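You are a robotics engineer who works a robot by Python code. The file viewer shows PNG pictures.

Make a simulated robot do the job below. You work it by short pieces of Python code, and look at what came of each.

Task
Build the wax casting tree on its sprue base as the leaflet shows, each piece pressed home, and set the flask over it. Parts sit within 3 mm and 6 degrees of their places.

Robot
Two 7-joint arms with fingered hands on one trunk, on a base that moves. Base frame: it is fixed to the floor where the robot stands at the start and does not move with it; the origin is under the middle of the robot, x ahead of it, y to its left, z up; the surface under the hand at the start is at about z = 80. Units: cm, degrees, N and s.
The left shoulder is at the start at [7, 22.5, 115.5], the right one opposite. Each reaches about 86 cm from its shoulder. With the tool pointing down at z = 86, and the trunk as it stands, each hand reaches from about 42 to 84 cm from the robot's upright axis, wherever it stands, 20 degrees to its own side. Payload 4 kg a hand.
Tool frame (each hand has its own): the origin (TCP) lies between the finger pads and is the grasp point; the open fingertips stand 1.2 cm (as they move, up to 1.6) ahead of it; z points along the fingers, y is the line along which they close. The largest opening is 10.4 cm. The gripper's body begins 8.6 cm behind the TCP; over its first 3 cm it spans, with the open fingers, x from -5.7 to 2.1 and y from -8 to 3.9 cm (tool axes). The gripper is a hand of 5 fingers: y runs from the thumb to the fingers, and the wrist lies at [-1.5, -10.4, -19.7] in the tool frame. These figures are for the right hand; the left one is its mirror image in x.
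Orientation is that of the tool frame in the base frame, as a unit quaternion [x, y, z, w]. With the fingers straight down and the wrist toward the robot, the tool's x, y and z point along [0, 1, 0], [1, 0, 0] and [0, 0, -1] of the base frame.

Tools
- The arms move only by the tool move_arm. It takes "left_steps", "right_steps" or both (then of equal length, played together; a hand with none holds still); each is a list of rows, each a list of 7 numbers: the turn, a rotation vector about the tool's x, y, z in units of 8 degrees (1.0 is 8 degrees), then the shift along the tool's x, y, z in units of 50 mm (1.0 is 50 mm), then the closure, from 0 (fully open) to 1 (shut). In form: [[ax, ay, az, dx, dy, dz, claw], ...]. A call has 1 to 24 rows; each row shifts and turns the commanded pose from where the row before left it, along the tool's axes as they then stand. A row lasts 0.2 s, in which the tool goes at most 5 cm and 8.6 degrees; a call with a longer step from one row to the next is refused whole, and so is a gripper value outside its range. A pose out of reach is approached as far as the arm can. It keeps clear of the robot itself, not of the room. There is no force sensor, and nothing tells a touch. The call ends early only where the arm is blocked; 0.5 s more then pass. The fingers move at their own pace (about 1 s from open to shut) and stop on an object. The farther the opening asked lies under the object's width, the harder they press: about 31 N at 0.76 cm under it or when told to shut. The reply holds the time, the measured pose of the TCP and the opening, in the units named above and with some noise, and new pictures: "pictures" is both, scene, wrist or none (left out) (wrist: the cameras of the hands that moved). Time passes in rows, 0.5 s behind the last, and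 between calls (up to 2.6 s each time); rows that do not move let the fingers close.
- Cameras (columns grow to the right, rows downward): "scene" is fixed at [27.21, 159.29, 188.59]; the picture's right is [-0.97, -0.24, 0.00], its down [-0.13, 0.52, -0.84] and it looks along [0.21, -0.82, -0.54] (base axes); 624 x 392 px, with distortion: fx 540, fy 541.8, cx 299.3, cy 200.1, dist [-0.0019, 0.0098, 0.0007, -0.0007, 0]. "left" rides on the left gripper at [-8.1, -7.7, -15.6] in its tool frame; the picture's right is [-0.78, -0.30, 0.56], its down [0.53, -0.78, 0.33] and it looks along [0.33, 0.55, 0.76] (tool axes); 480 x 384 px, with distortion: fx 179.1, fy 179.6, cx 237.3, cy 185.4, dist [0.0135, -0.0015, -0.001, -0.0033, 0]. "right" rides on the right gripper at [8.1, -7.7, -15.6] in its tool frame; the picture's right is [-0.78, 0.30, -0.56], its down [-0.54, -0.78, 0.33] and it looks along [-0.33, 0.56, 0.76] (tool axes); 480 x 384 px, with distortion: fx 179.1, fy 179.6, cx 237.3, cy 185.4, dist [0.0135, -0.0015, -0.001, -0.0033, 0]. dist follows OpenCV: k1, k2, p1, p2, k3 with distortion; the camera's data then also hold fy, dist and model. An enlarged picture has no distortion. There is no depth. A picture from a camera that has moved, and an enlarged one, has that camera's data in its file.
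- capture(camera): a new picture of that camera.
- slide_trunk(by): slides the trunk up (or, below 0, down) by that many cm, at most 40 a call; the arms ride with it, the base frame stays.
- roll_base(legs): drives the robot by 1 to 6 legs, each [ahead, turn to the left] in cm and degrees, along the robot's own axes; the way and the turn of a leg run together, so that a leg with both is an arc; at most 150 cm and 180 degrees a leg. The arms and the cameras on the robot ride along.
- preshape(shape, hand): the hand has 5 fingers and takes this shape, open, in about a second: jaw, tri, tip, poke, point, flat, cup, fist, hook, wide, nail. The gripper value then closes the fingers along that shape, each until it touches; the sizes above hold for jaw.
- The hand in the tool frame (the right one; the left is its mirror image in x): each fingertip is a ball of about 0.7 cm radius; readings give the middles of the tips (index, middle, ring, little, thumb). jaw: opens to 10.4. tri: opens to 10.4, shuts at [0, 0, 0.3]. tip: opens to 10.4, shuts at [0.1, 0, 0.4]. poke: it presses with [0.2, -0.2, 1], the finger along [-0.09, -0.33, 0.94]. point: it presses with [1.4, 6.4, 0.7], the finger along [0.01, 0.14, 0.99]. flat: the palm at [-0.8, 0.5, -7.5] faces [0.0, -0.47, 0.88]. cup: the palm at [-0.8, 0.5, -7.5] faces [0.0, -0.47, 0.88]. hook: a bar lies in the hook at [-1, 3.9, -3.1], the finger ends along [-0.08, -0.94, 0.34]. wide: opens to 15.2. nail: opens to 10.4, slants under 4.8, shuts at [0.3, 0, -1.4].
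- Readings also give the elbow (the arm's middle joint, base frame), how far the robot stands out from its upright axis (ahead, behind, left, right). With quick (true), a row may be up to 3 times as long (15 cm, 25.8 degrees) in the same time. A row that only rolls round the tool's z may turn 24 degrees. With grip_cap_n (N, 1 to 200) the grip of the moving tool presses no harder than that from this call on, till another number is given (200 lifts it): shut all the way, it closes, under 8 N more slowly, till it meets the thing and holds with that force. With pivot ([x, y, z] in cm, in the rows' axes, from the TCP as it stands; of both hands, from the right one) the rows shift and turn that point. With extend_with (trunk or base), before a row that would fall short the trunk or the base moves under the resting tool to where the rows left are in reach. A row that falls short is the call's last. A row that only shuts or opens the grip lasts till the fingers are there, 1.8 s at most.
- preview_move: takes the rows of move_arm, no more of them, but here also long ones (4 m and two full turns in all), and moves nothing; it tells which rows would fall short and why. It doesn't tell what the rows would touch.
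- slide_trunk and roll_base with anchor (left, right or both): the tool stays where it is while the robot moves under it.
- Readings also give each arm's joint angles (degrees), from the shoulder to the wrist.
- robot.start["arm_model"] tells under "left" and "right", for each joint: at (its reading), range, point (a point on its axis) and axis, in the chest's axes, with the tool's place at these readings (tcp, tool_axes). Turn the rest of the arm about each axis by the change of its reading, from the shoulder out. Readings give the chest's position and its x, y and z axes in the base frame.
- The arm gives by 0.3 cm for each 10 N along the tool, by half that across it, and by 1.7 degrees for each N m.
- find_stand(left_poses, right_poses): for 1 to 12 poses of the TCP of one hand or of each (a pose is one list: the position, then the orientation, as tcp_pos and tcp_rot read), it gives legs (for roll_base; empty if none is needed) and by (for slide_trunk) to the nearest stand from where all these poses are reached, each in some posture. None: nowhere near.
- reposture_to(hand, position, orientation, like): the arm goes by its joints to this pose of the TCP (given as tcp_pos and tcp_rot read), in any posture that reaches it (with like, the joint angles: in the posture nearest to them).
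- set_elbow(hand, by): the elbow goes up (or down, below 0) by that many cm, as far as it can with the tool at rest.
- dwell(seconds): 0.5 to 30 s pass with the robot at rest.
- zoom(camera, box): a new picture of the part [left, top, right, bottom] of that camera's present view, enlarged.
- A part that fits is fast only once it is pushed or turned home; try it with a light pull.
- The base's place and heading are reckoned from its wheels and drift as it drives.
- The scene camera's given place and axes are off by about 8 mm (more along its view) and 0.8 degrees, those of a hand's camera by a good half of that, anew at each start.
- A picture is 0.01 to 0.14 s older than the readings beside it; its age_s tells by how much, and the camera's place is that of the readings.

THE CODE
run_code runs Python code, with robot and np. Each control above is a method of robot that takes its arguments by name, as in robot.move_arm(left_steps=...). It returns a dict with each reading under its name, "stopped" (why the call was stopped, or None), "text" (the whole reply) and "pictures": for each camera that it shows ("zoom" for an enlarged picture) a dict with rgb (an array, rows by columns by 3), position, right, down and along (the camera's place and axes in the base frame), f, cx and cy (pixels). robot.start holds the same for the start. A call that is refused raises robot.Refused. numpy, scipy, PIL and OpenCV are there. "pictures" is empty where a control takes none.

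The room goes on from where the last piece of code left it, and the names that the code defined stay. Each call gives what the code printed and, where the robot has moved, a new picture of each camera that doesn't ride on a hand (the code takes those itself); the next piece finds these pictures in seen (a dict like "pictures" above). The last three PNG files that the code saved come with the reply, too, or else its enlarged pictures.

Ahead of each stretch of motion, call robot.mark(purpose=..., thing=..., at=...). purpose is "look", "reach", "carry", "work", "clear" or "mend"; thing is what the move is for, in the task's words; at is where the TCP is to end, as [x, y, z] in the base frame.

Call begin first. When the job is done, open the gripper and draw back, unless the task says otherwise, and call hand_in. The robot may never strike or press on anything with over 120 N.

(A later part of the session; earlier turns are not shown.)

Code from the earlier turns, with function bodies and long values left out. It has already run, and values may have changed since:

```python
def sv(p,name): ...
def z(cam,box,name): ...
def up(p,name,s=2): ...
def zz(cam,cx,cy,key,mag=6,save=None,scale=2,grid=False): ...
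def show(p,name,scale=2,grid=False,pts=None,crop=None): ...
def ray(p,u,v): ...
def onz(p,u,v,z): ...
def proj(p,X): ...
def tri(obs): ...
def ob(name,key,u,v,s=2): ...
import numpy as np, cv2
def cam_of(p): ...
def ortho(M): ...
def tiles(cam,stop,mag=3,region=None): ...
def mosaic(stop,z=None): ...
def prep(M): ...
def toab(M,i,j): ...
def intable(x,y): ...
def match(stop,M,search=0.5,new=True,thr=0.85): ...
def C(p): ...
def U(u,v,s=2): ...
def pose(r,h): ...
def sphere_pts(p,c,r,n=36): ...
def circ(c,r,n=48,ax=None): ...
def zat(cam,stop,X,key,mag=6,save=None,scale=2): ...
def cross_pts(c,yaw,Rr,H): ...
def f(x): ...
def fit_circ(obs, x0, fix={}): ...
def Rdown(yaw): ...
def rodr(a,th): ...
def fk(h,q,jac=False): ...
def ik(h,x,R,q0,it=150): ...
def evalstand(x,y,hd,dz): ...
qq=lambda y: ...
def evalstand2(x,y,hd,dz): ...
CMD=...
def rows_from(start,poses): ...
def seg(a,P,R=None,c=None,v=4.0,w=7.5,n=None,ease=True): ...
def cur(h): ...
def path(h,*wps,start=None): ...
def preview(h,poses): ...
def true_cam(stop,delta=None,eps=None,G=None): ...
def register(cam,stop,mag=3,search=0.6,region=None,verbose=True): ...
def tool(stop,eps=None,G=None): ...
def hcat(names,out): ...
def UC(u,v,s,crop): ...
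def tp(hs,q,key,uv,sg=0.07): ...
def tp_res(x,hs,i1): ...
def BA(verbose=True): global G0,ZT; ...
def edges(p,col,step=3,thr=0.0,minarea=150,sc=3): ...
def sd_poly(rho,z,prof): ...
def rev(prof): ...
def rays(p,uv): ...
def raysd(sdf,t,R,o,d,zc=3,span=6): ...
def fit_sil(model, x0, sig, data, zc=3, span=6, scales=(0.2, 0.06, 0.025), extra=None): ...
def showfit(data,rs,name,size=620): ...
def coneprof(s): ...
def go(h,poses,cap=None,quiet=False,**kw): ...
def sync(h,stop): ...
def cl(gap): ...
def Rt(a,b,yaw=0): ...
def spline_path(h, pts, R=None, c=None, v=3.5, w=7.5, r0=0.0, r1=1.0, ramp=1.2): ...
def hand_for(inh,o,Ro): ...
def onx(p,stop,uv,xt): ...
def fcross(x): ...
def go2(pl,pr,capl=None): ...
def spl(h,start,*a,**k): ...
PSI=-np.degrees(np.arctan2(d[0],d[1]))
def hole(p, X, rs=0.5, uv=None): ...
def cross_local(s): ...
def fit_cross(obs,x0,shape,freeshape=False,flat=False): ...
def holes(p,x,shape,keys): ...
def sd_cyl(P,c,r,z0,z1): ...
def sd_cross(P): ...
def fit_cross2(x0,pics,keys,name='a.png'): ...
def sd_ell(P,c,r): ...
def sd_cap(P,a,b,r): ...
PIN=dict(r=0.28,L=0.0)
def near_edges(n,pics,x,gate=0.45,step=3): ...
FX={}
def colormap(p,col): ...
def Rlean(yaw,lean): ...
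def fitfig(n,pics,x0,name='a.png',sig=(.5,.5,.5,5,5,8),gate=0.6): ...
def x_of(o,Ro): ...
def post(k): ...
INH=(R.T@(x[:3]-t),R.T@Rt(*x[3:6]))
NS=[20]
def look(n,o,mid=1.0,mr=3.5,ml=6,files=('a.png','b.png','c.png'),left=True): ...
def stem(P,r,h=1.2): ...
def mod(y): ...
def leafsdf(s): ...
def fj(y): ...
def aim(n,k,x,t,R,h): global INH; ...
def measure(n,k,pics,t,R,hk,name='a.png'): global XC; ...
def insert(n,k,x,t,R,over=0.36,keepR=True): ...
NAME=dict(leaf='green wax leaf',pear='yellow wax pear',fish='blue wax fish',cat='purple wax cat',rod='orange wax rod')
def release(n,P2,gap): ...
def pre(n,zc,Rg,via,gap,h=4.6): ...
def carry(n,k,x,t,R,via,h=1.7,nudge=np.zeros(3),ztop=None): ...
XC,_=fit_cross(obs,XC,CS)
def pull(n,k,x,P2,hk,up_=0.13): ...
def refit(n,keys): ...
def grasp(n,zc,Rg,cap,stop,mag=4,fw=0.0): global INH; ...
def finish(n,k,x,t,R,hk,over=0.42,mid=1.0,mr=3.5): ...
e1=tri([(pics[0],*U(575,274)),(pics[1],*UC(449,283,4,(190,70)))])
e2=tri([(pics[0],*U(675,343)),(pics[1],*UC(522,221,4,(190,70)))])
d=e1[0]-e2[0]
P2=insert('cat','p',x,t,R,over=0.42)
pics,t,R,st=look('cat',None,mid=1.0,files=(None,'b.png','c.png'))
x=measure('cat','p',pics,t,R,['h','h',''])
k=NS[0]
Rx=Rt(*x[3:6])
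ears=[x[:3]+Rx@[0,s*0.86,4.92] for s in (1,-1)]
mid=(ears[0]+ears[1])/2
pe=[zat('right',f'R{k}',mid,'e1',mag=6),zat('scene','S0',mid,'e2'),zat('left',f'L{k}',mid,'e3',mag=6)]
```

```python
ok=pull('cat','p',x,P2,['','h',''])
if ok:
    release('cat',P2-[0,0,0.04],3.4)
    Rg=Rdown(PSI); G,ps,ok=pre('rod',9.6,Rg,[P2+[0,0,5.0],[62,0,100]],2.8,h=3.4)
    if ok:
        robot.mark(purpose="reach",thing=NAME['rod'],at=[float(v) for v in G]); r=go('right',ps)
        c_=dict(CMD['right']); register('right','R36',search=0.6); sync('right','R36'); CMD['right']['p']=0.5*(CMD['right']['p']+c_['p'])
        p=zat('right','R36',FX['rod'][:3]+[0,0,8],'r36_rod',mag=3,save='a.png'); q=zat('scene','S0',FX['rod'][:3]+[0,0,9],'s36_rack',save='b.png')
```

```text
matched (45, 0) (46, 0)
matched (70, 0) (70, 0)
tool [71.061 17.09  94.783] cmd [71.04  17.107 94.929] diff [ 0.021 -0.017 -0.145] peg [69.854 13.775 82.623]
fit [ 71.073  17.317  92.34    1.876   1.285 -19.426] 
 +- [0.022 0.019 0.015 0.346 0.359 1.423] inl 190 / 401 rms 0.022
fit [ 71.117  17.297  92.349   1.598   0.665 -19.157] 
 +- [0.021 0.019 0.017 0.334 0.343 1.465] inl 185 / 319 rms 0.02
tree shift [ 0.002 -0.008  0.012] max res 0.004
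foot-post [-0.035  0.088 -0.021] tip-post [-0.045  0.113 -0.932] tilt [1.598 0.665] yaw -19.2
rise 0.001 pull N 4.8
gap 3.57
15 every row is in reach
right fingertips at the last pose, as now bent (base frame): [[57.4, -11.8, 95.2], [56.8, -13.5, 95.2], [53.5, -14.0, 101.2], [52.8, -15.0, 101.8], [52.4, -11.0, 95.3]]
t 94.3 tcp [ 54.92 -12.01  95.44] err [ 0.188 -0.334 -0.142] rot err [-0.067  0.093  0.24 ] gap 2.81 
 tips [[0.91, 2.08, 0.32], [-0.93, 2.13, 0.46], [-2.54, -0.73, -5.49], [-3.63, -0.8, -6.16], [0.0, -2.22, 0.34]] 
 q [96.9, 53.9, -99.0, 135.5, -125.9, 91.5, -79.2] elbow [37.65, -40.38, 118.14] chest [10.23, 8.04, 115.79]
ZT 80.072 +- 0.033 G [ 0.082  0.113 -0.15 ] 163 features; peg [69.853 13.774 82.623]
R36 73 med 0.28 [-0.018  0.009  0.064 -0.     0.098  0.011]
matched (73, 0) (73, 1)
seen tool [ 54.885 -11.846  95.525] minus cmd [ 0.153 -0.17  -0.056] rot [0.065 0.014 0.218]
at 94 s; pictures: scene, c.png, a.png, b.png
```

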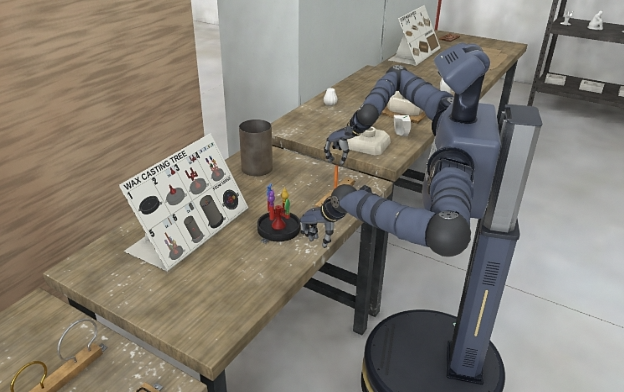

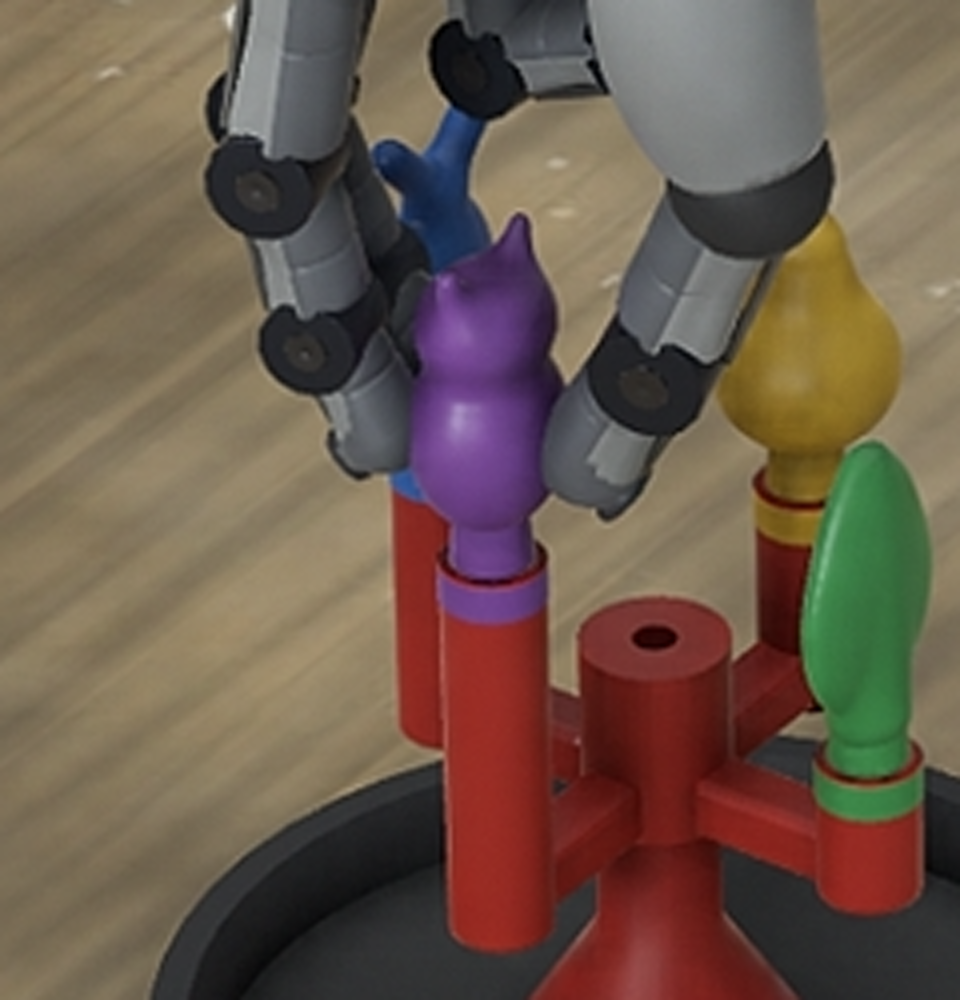

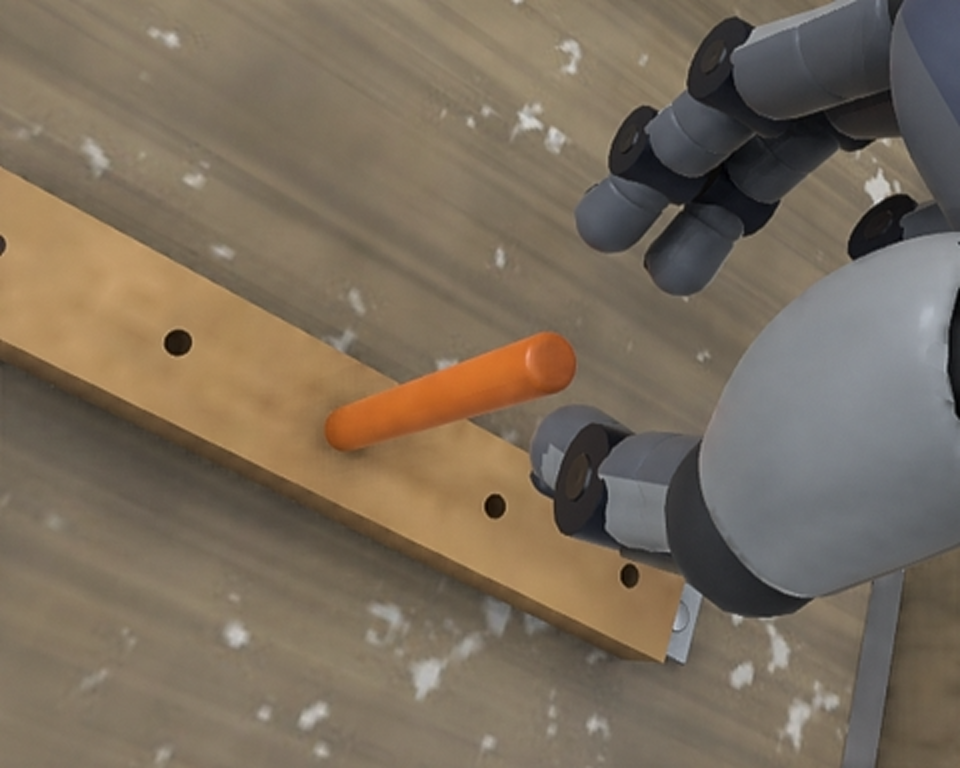

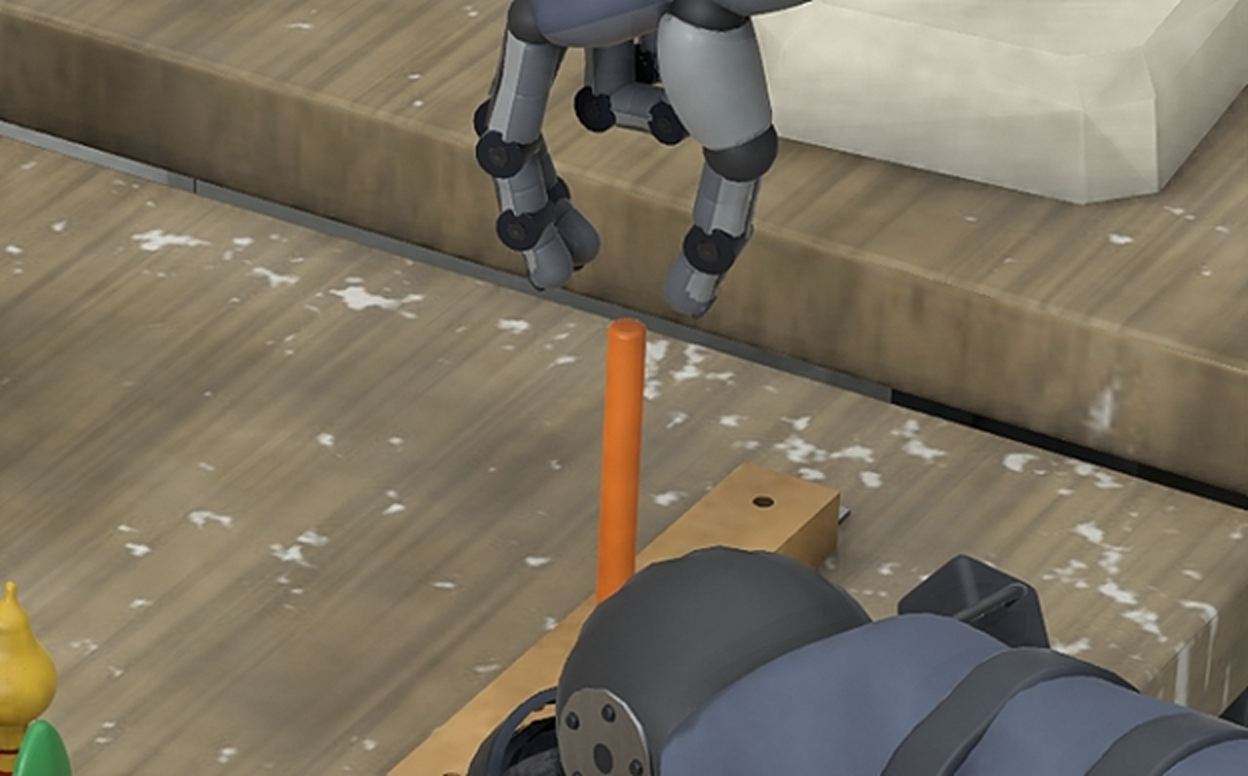

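```python
CMD['right']['p']=CMD['right']['p']+0.25*np.array([0.153,-0.17,-0.056])
refit('rod',['r36_rod','s36_rack','r34_cat','s12_rack'])
x,t,R=grasp('rod',9.6,Rdown(PSI),13,'R37',mag=3,fw=0.0)
```

```text
fit [ 54.72  -11.691  82.201  -0.184  -0.042 -19.045   0.582  11.17 ] 
 +- [0.008 0.022 0.    0.155 0.068 0.    0.003 0.025] inl 286 / 298 rms 0.011
t 97.2 tcp [ 54.71 -11.77  92.09] err [-0.01  -0.079 -0.091] rot err [-0.04   0.253 -0.173] gap 0.01 
 tips [[0.76, 0.18, 0.33], [-0.84, 0.79, 0.39], [-2.46, -0.71, -6.06], [-3.57, -0.73, -6.75], [-0.19, -1.12, 0.34]] 
 q [92.5, 52.9, -101.8, 135.2, -131.8, 90.4, -76.3] elbow [38.16, -39.59, 116.59] chest [10.22, 8.03, 115.79]
matched (73, 0) (72, 0)
tool [ 54.646 -11.619  92.178] diff [-0.075  0.072 -0.004]
fit [ 54.752 -11.72   82.21    0.889  -1.053 -19.045] 
 +- [0.013 0.029 0.031 0.203 0.114 0.   ] inl 144 / 194 rms 0.013
fit [ 54.754 -11.728  82.215   0.809  -1.078 -19.045] 
 +- [0.013 0.027 0.033 0.194 0.119 0.   ] inl 144 / 176 rms 0.013
in hand [-0.056  0.167  9.963]
at 97 s; pictures: scene, a.png, c.png
```

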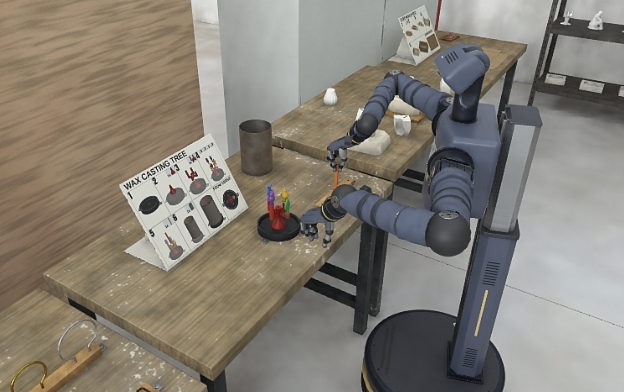

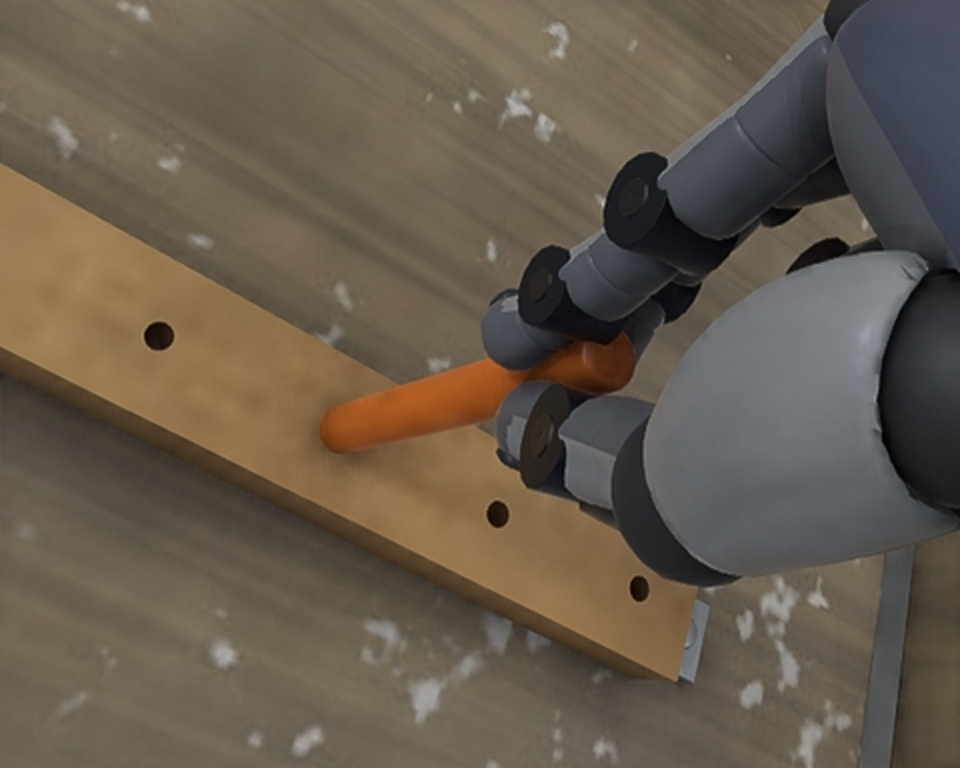

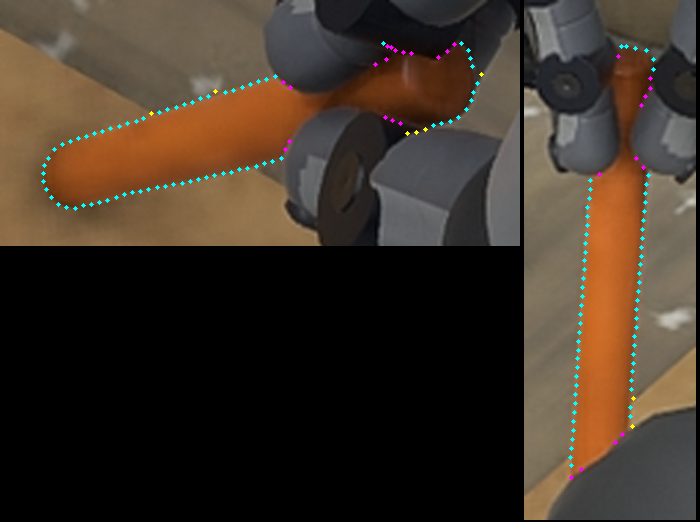

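```python
YF=x[5]
carry('rod','h',x,t,R,[t+[0,0,5],[62,-1,106],[67,8.5,107.5]],h=2.2,ztop=107)
pics,t,R,st=look('rod',None,mid=2.5,mr=2.8,ml=4,files=('c.png','b.png',None))
x=fitfig('rod',pics,x_of(t+R@INH[0],R@INH[1]),gate=1.2)
print(x[:3]-post('h'))
```

```text
17 every row is in reach
 [ 69.927  13.994 101.233]
t 100.8 tcp [ 70.06  14.02 101.13] err [ 0.133  0.026 -0.103] rot err [-0.233 -0.177 -0.093] gap 0.01 
 tips [[0.84, 0.29, 0.41], [-0.84, 0.79, 0.39], [-2.42, -0.42, -6.54], [-3.71, -0.5, -7.13], [0.22, -1.01, 0.31]] 
 q [100.3, 0.2, -94.9, 75.1, -115.0, 91.2, -87.0] elbow [49.55, -13.1, 121.57] chest [10.24, 8.04, 116.0]
matched (81, 0) (80, 0)
matched (67, 0) (68, 0)
tool [ 69.954  14.064 101.171] cmd [ 69.927  13.994 101.233] diff [ 0.027  0.069 -0.062] peg [69.852 13.778 82.627]
fit [ 69.909  14.33   91.215   2.52    0.817 -19.113] 
 +- [0.011 0.016 0.022 0.159 0.118 0.   ] inl 283 / 498 rms 0.014
fit [ 69.908  14.331  91.214   2.534   0.825 -19.113] 
 +- [0.011 0.016 0.026 0.152 0.117 0.   ] inl 283 / 329 rms 0.014
[0.061 0.587 2.142]
at 101 s; pictures: scene, c.png, b.png, a.png
```

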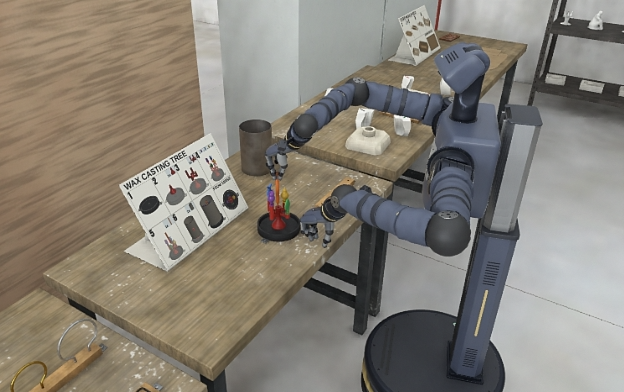

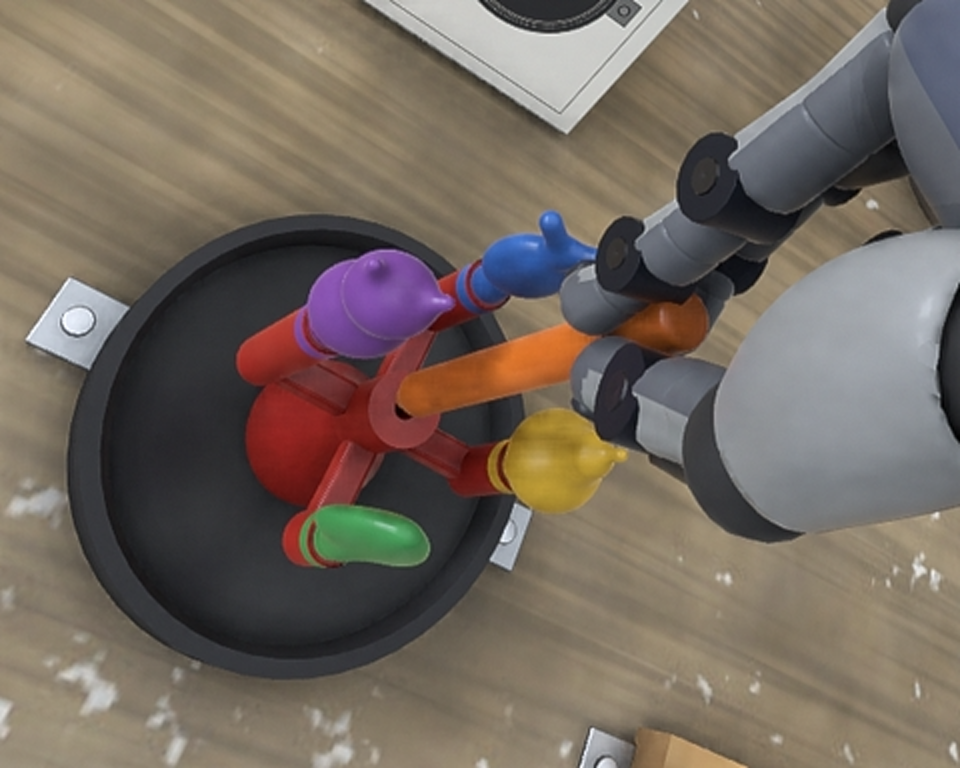

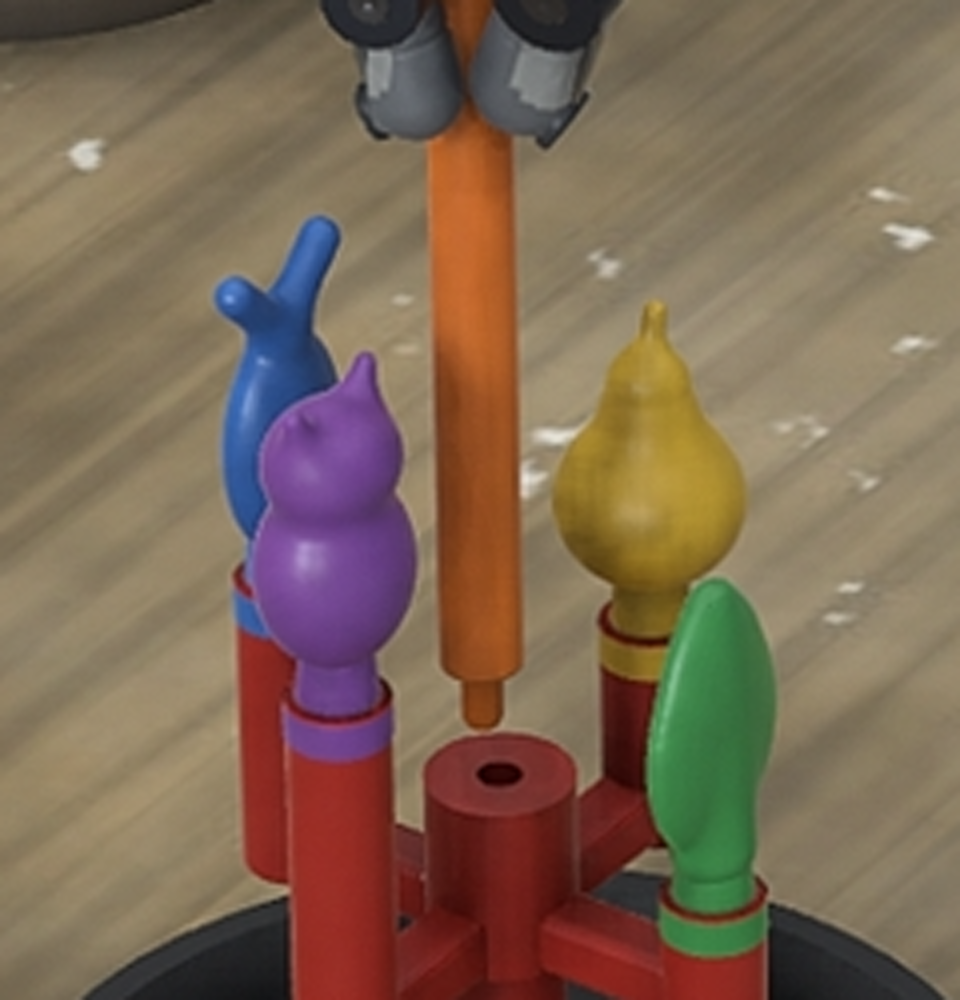

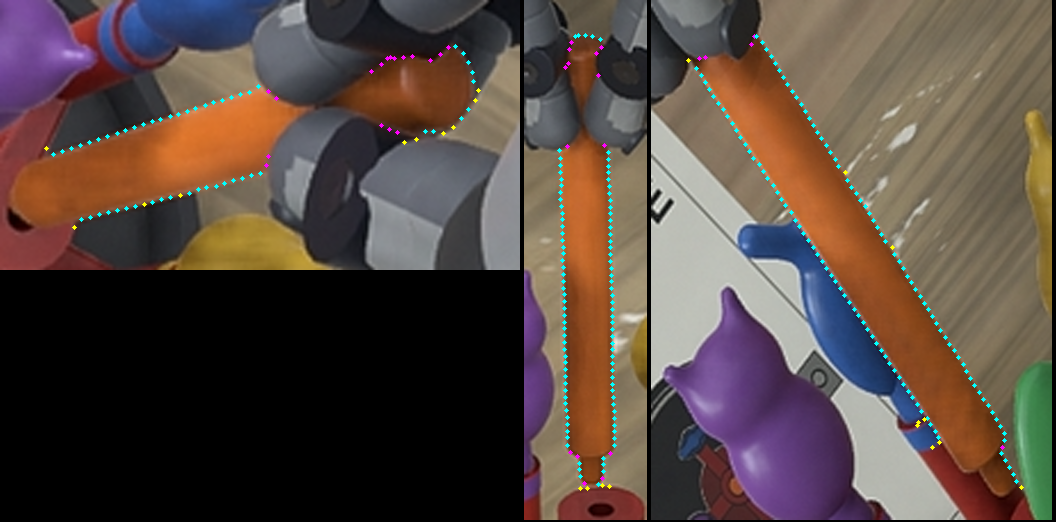

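```python
_cm=colormap
def colormap(p,col):
    if col!='orange': return _cm(p,col)
    f=cv2.GaussianBlur(np.asarray(p['rgb']).astype(np.float32),(0,0),0.7); r,g,b=f[...,0],f[...,1],f[...,2]; return np.minimum(r-1.5*g,g-1.5*b-3)/(r+g+b+30)
x=fitfig('rod',pics,x,gate=0.4); print(x[:3]-post('h'),post('h'))
P1,R1=aim('rod','h',x,t,R,PIN['L']+0.35)
go('right',path('right',dict(P=P1,R=R1,n=3),dict(P=P1,n=1)))
pics,t,R,st=look('rod',None,mid=2.5,mr=2.8,ml=4,files=(None,'b.png','c.png')); xp=x_of(t+R@INH[0],R@INH[1]); print('pred',xp)
x=measure('rod','h',pics,t,R,['','',''])
```

```text
fit [ 69.91   14.326  91.223   2.486   0.82  -19.113] 
 +- [0.009 0.012 0.02  0.125 0.105 0.   ] inl 313 / 367 rms 0.015
fit [ 69.91   14.325  91.217   2.474   0.817 -19.113] 
 +- [0.01  0.013 0.021 0.125 0.108 0.   ] inl 313 / 342 rms 0.015
[0.063 0.58  2.146] [69.847 13.744 89.072]
t 101.7 tcp [ 69.88  13.8  100.31] err [ 0.131 -0.113  0.022] rot err [-0.12   0.261  0.062] gap 0.01 
 tips [[0.84, 0.29, 0.41], [-0.84, 0.79, 0.39], [-2.42, -0.42, -6.54], [-3.71, -0.5, -7.13], [0.03, -1.02, 0.16]] 
 q [100.1, -0.9, -96.6, 75.1, -116.0, 92.1, -86.6] elbow [49.51, -12.33, 121.55] chest [10.25, 8.01, 116.0]
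matched (81, 0) (80, 1)
matched (69, 0) (68, 0)
tool [ 69.783  13.867 100.211] cmd [ 69.749  13.913 100.288] diff [ 0.034 -0.047 -0.077] peg [69.854 13.776 82.625]
pred [ 69.844  13.676  90.256  -0.125   0.216 -19.099]
fit [ 69.87   13.602  90.316  -0.336   0.291 -19.099] 
 +- [0.01  0.013 0.03  0.136 0.113 0.   ] inl 283 / 379 rms 0.017
fit [ 69.868  13.609  90.314  -0.225   0.337 -19.099] 
 +- [0.012 0.015 0.029 0.175 0.139 0.   ] inl 280 / 324 rms 0.017
foot-post [ 0.02  -0.135  1.242] tip-post [ 0.015 -0.139  0.331] tilt [-0.225  0.337] yaw -19.1
at 102 s; pictures: scene, b.png, c.png, a.png
```

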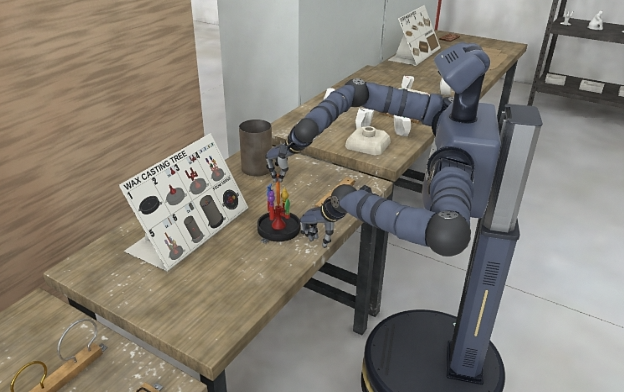

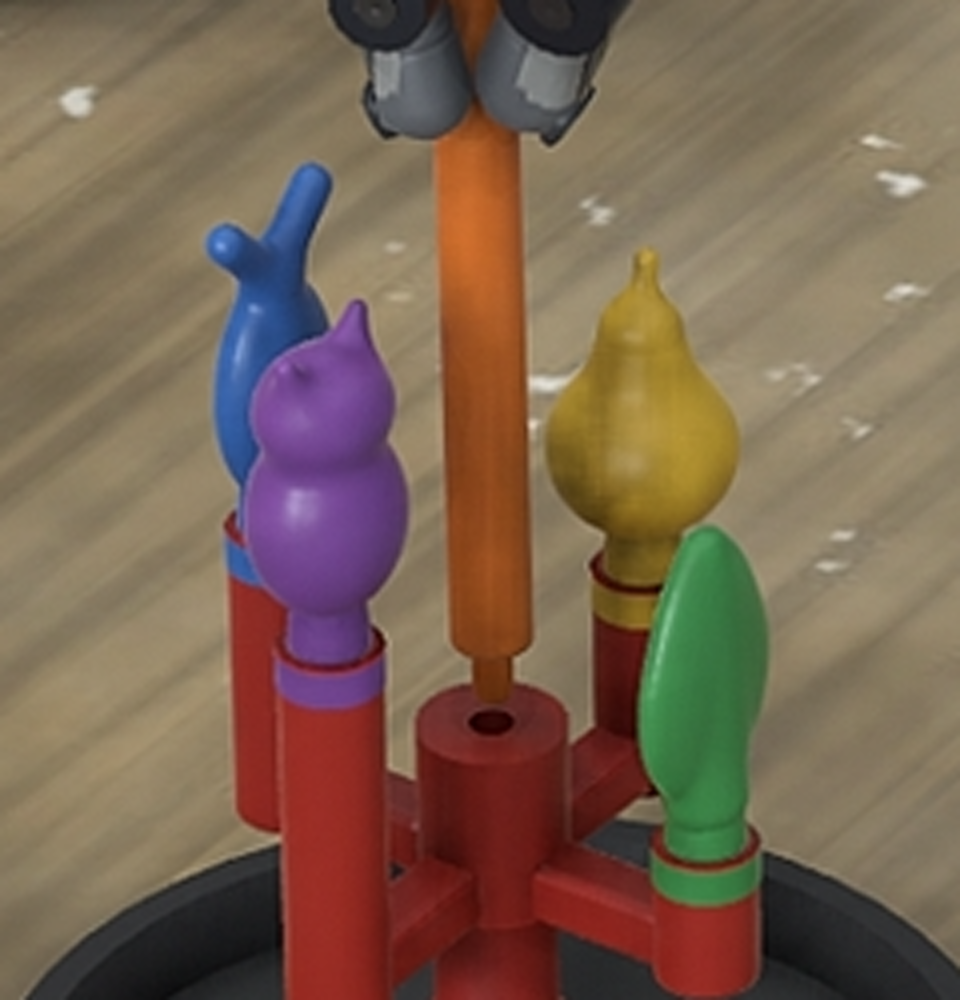

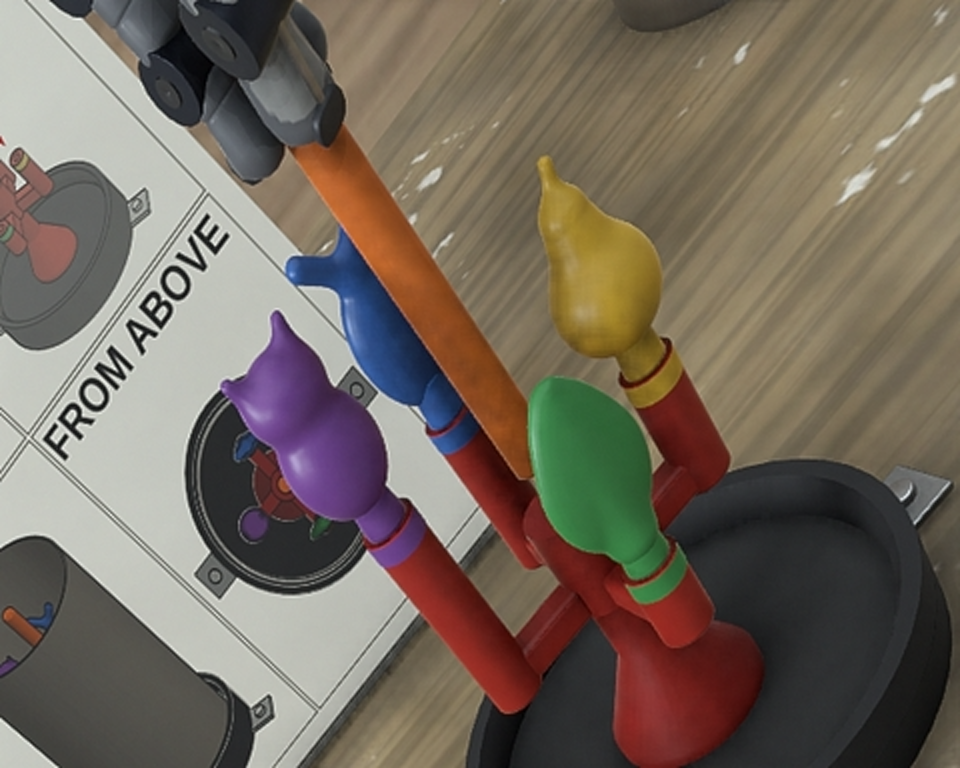

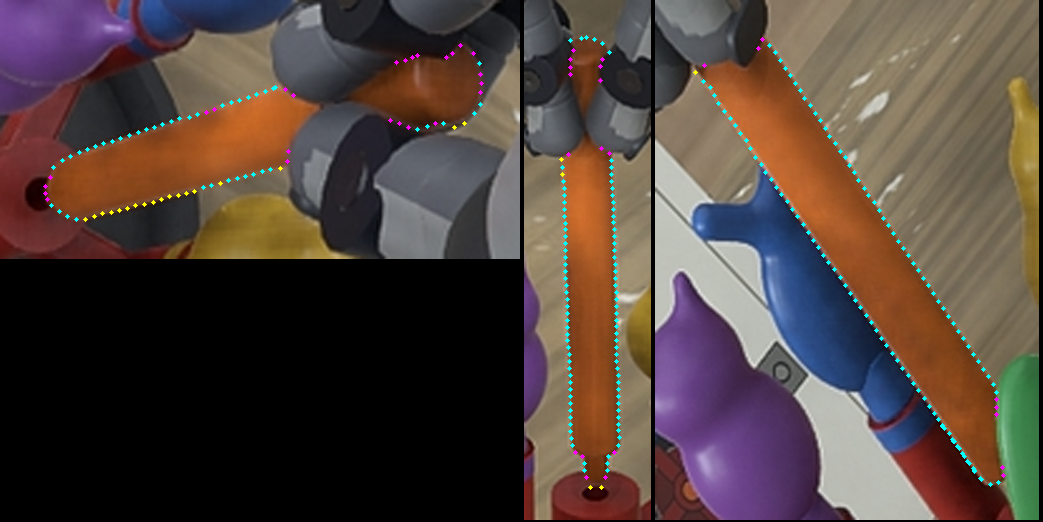

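```python
x=0.3*xp+0.7*x
P2=insert('rod','h',x,t,R,over=0.42)
pics,t,R,st=look('rod',None,mid=3,mr=2.8,ml=4,files=(None,'b.png','c.png'))
x=measure('rod','h',pics,t,R,['','',''])
```

```text
t 103.8 tcp [69.78 13.91 99.71] err [ 0.062 -0.038  1.143] rot err [-0.1   -0.579 -0.086] gap 0.14 
 tips [[0.88, 0.3, 0.4], [-1.07, 0.83, 0.22], [-2.42, -0.42, -6.54], [-3.71, -0.5, -7.13], [0.05, -0.8, 0.12]] 
 q [99.5, -1.0, -97.2, 75.4, -117.0, 91.5, -85.6] elbow [49.29, -12.06, 121.23] chest [9.96, 8.13, 116.0]
matched (79, 0) (78, 0)
matched (69, 0) (68, 0)
tool [69.728 14.022 99.706] cmd [69.718 13.948 98.567] diff [0.01  0.074 1.139] peg [69.852 13.779 82.624]
fit [ 69.703  13.722  90.015  -0.035   1.475 -19.12 ] 
 +- [0.011 0.014 0.03  0.147 0.112 0.   ] inl 284 / 384 rms 0.016
fit [ 69.702  13.723  90.014  -0.018   1.486 -19.12 ] 
 +- [0.011 0.015 0.033 0.152 0.12  0.   ] inl 284 / 328 rms 0.016
foot-post [-0.145 -0.021  0.942] tip-post [-0.169 -0.022  0.031] tilt [-0.018  1.486] yaw -19.1
at 104 s; pictures: scene, b.png, c.png, a.png
```

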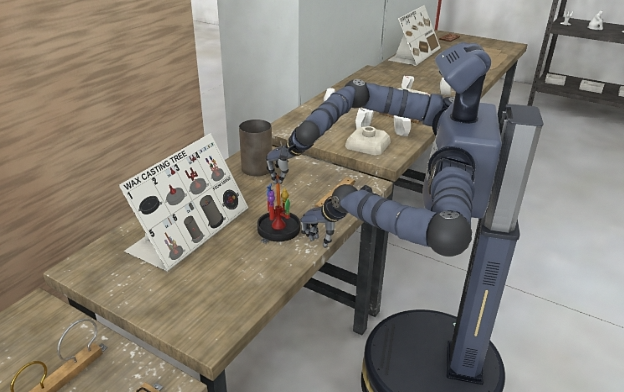

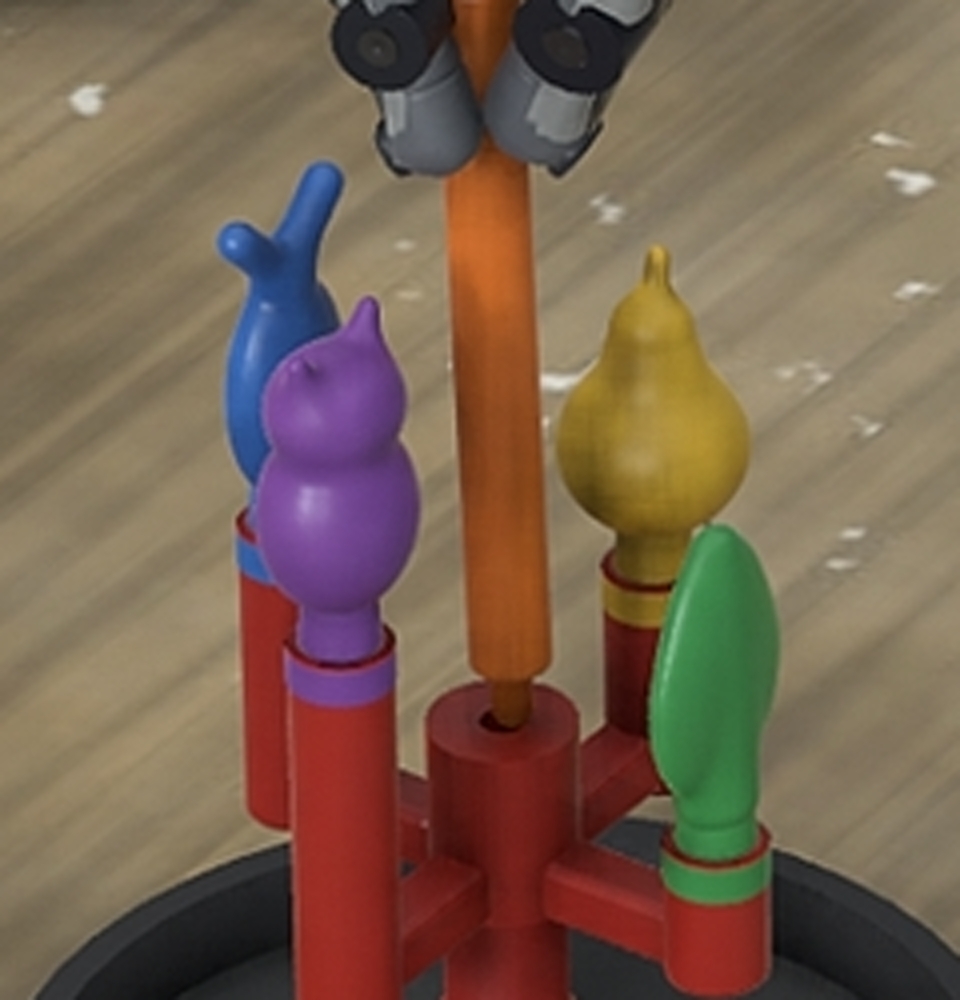

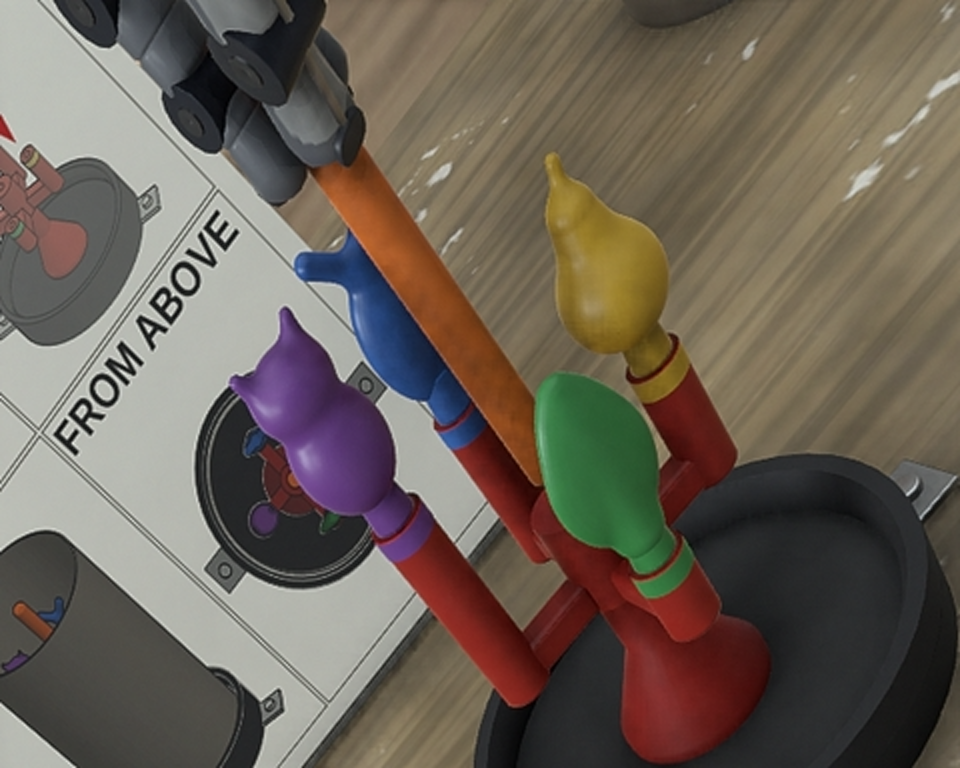

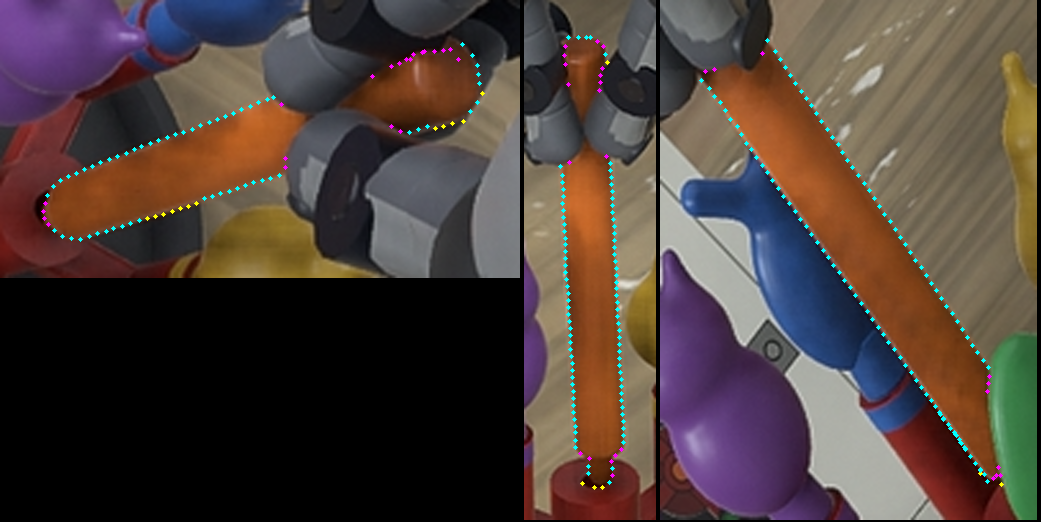

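```python
robot.mark(purpose="mend",thing=NAME['rod'],at=[69.85,13.95,100.1])
INH=(R.T@(x[:3]-t),R.T@Rt(*x[3:6]))
Pu=CMD['right']['p']+[0.06,0,1.14+0.38]
go('right',path('right',dict(P=Pu-[0.06,0,0.3],n=2),dict(P=Pu,n=1),dict(P=Pu,n=2)))
pics,t,R,st=look('rod',None,mid=2.5,mr=2.8,ml=4,files=(None,'b.png',None)); xp=x_of(t+R@INH[0],R@INH[1]); print('pred',xp)
x=measure('rod','h',pics,t,R,['','',''])
k=NS[0]; ph=zat('right',f'R{k}',post('h')+[0,0,1],'hub_r',mag=6); show(ph,'c.png',3,crop=(100,80,380,300),pts=np.vstack([proj(ph,circ(post('h'),1.1)),proj(ph,circ(post('h'),0.3,16))]))
print('hub seen by scene minus model',onz(pics[1],*hole(pics[1],post('h')),post('h')[2])-post('h'))
```

```text
t 105.0 tcp [ 69.81  13.9  100.18] err [ 0.032 -0.048  0.093] rot err [-0.121  0.25  -0.016] gap 0.07 
 tips [[0.88, 0.3, 0.4], [-0.96, 0.79, 0.36], [-2.42, -0.42, -6.54], [-3.71, -0.5, -7.13], [0.06, -1.02, 0.21]] 
 q [100.1, -1.1, -96.8, 75.0, -116.0, 91.9, -86.5] elbow [49.55, -12.27, 121.76] chest [10.19, 8.17, 116.04]
matched (82, 0) (80, 0)
matched (68, 0) (69, 0)
tool [ 69.812  13.986 100.194] cmd [ 69.778  13.948 100.087] diff [0.034 0.038 0.108] peg [69.853 13.78  82.621]
pred [ 69.659  13.672  90.504  -0.11    2.236 -19.148]
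fit [ 70.25   13.823  90.349   0.926  -2.03  -19.148] 
 +- [0.012 0.014 0.021 0.145 0.118 0.   ] inl 252 / 389 rms 0.016
fit [ 70.254  13.821  90.345   0.914  -2.06  -19.148] 
 +- [0.012 0.014 0.023 0.145 0.118 0.   ] inl 256 / 347 rms 0.015
foot-post [0.407 0.077 1.273] tip-post [0.44  0.091 0.363] tilt [ 0.914 -2.06 ] yaw -19.1
hub seen by scene minus model [0.025 0.01  0.   ]
at 105 s; pictures: scene, b.png, a.png, c.png
```

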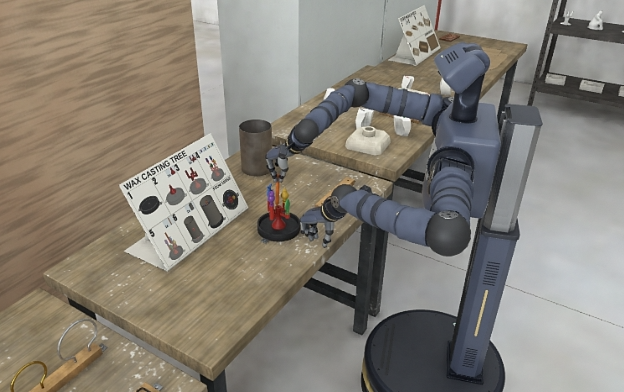

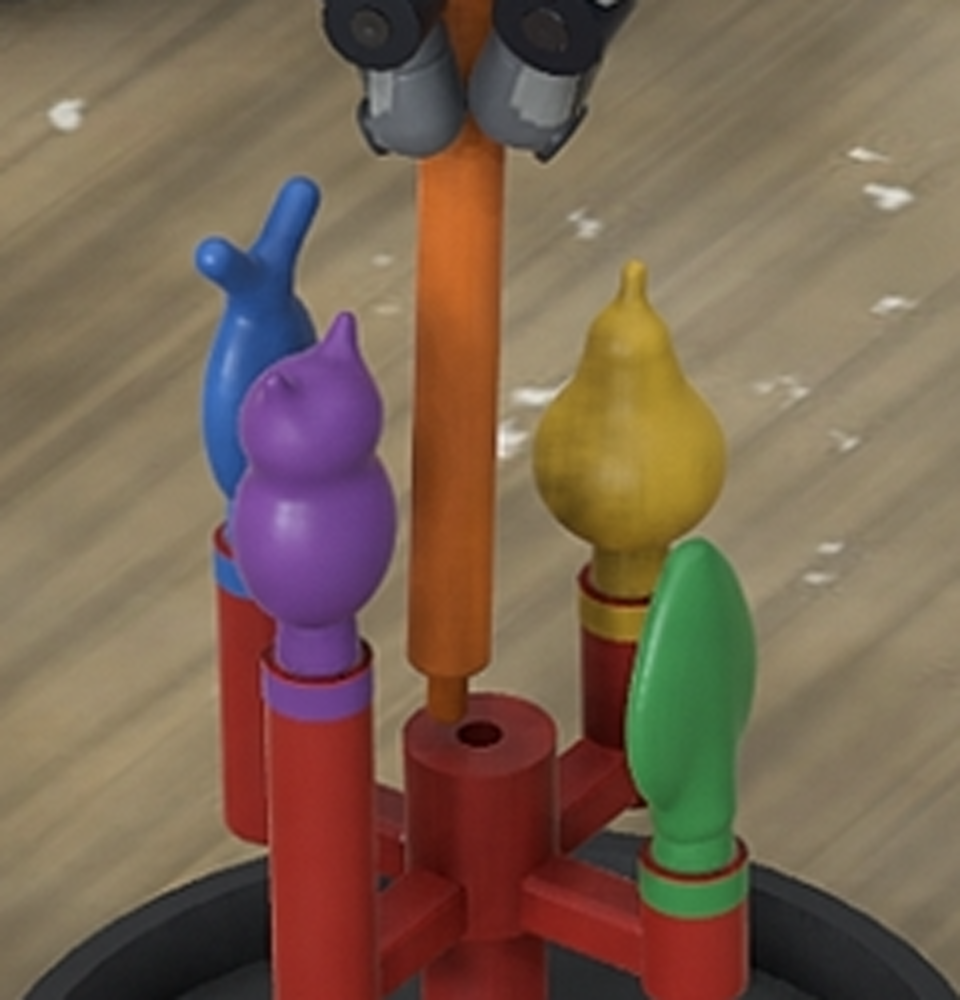

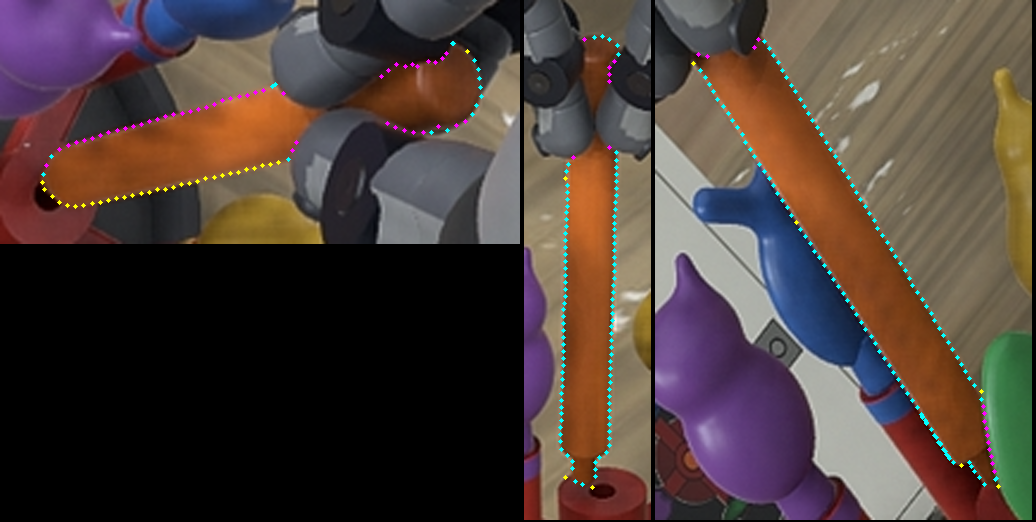

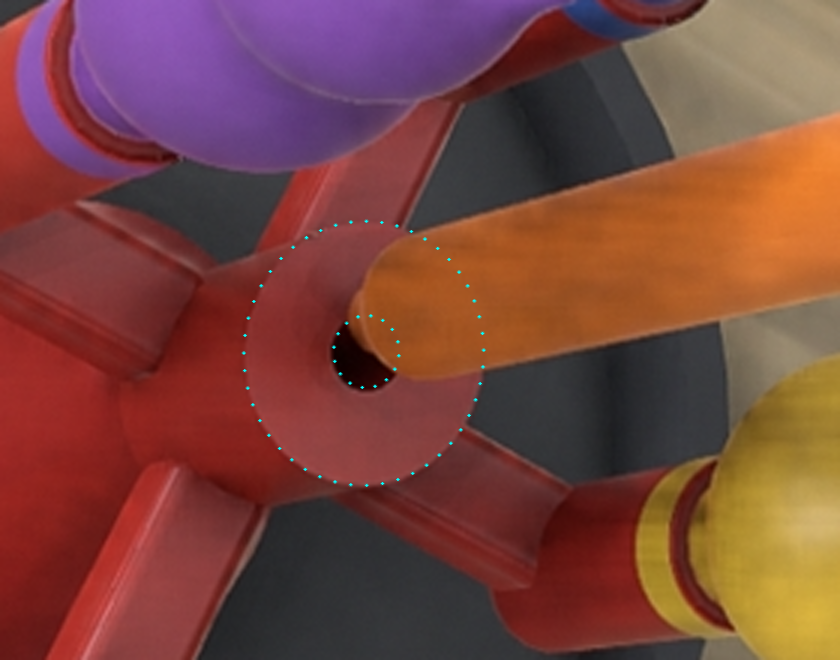

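```python
import io,contextlib
def quick(k):
    o=post('h')+[0,0,3.7]
    pp=[zat('right',f'R{k}',o,'q1',mag=2.8),zat('scene','S0',o,'q2'),zat('left',f'L{k}',o,'q3',mag=4)]
    with contextlib.redirect_stdout(io.StringIO()): y=fitfig('rod',pp,x,'a.png',gate=0.8)
    return y,pp
for i in range(3):
    r=robot.dwell(seconds=0.5); y,pp=quick(NS[0]); print(r['time_s'],y[:3]+Rt(*y[3:6])@[0,0,-PIN['L']]-post('h'),y[3:5],r['right_finger_gap'],[r['right_fingertips'][j] for j in(0,1,4)])
```

```text
105.5 [0.086 0.202 0.365] [1.373 0.467] 0.0 [[1.0, 0.37, 0.48], [-1.08, 0.89, 0.38], [-0.06, -0.86, 0.29]]
106.0 [0.022 0.175 0.359] [1.26  0.821] 0.0 [[0.97, 0.23, 0.39], [-0.91, 0.84, 0.39], [-0.06, -0.86, 0.29]]
106.5 [0.014 0.176 0.365] [1.258 0.855] 0.0 [[0.97, 0.23, 0.39], [-0.91, 0.84, 0.39], [-0.06, -0.86, 0.29]]
at 107 s; pictures: scene, a.png
```

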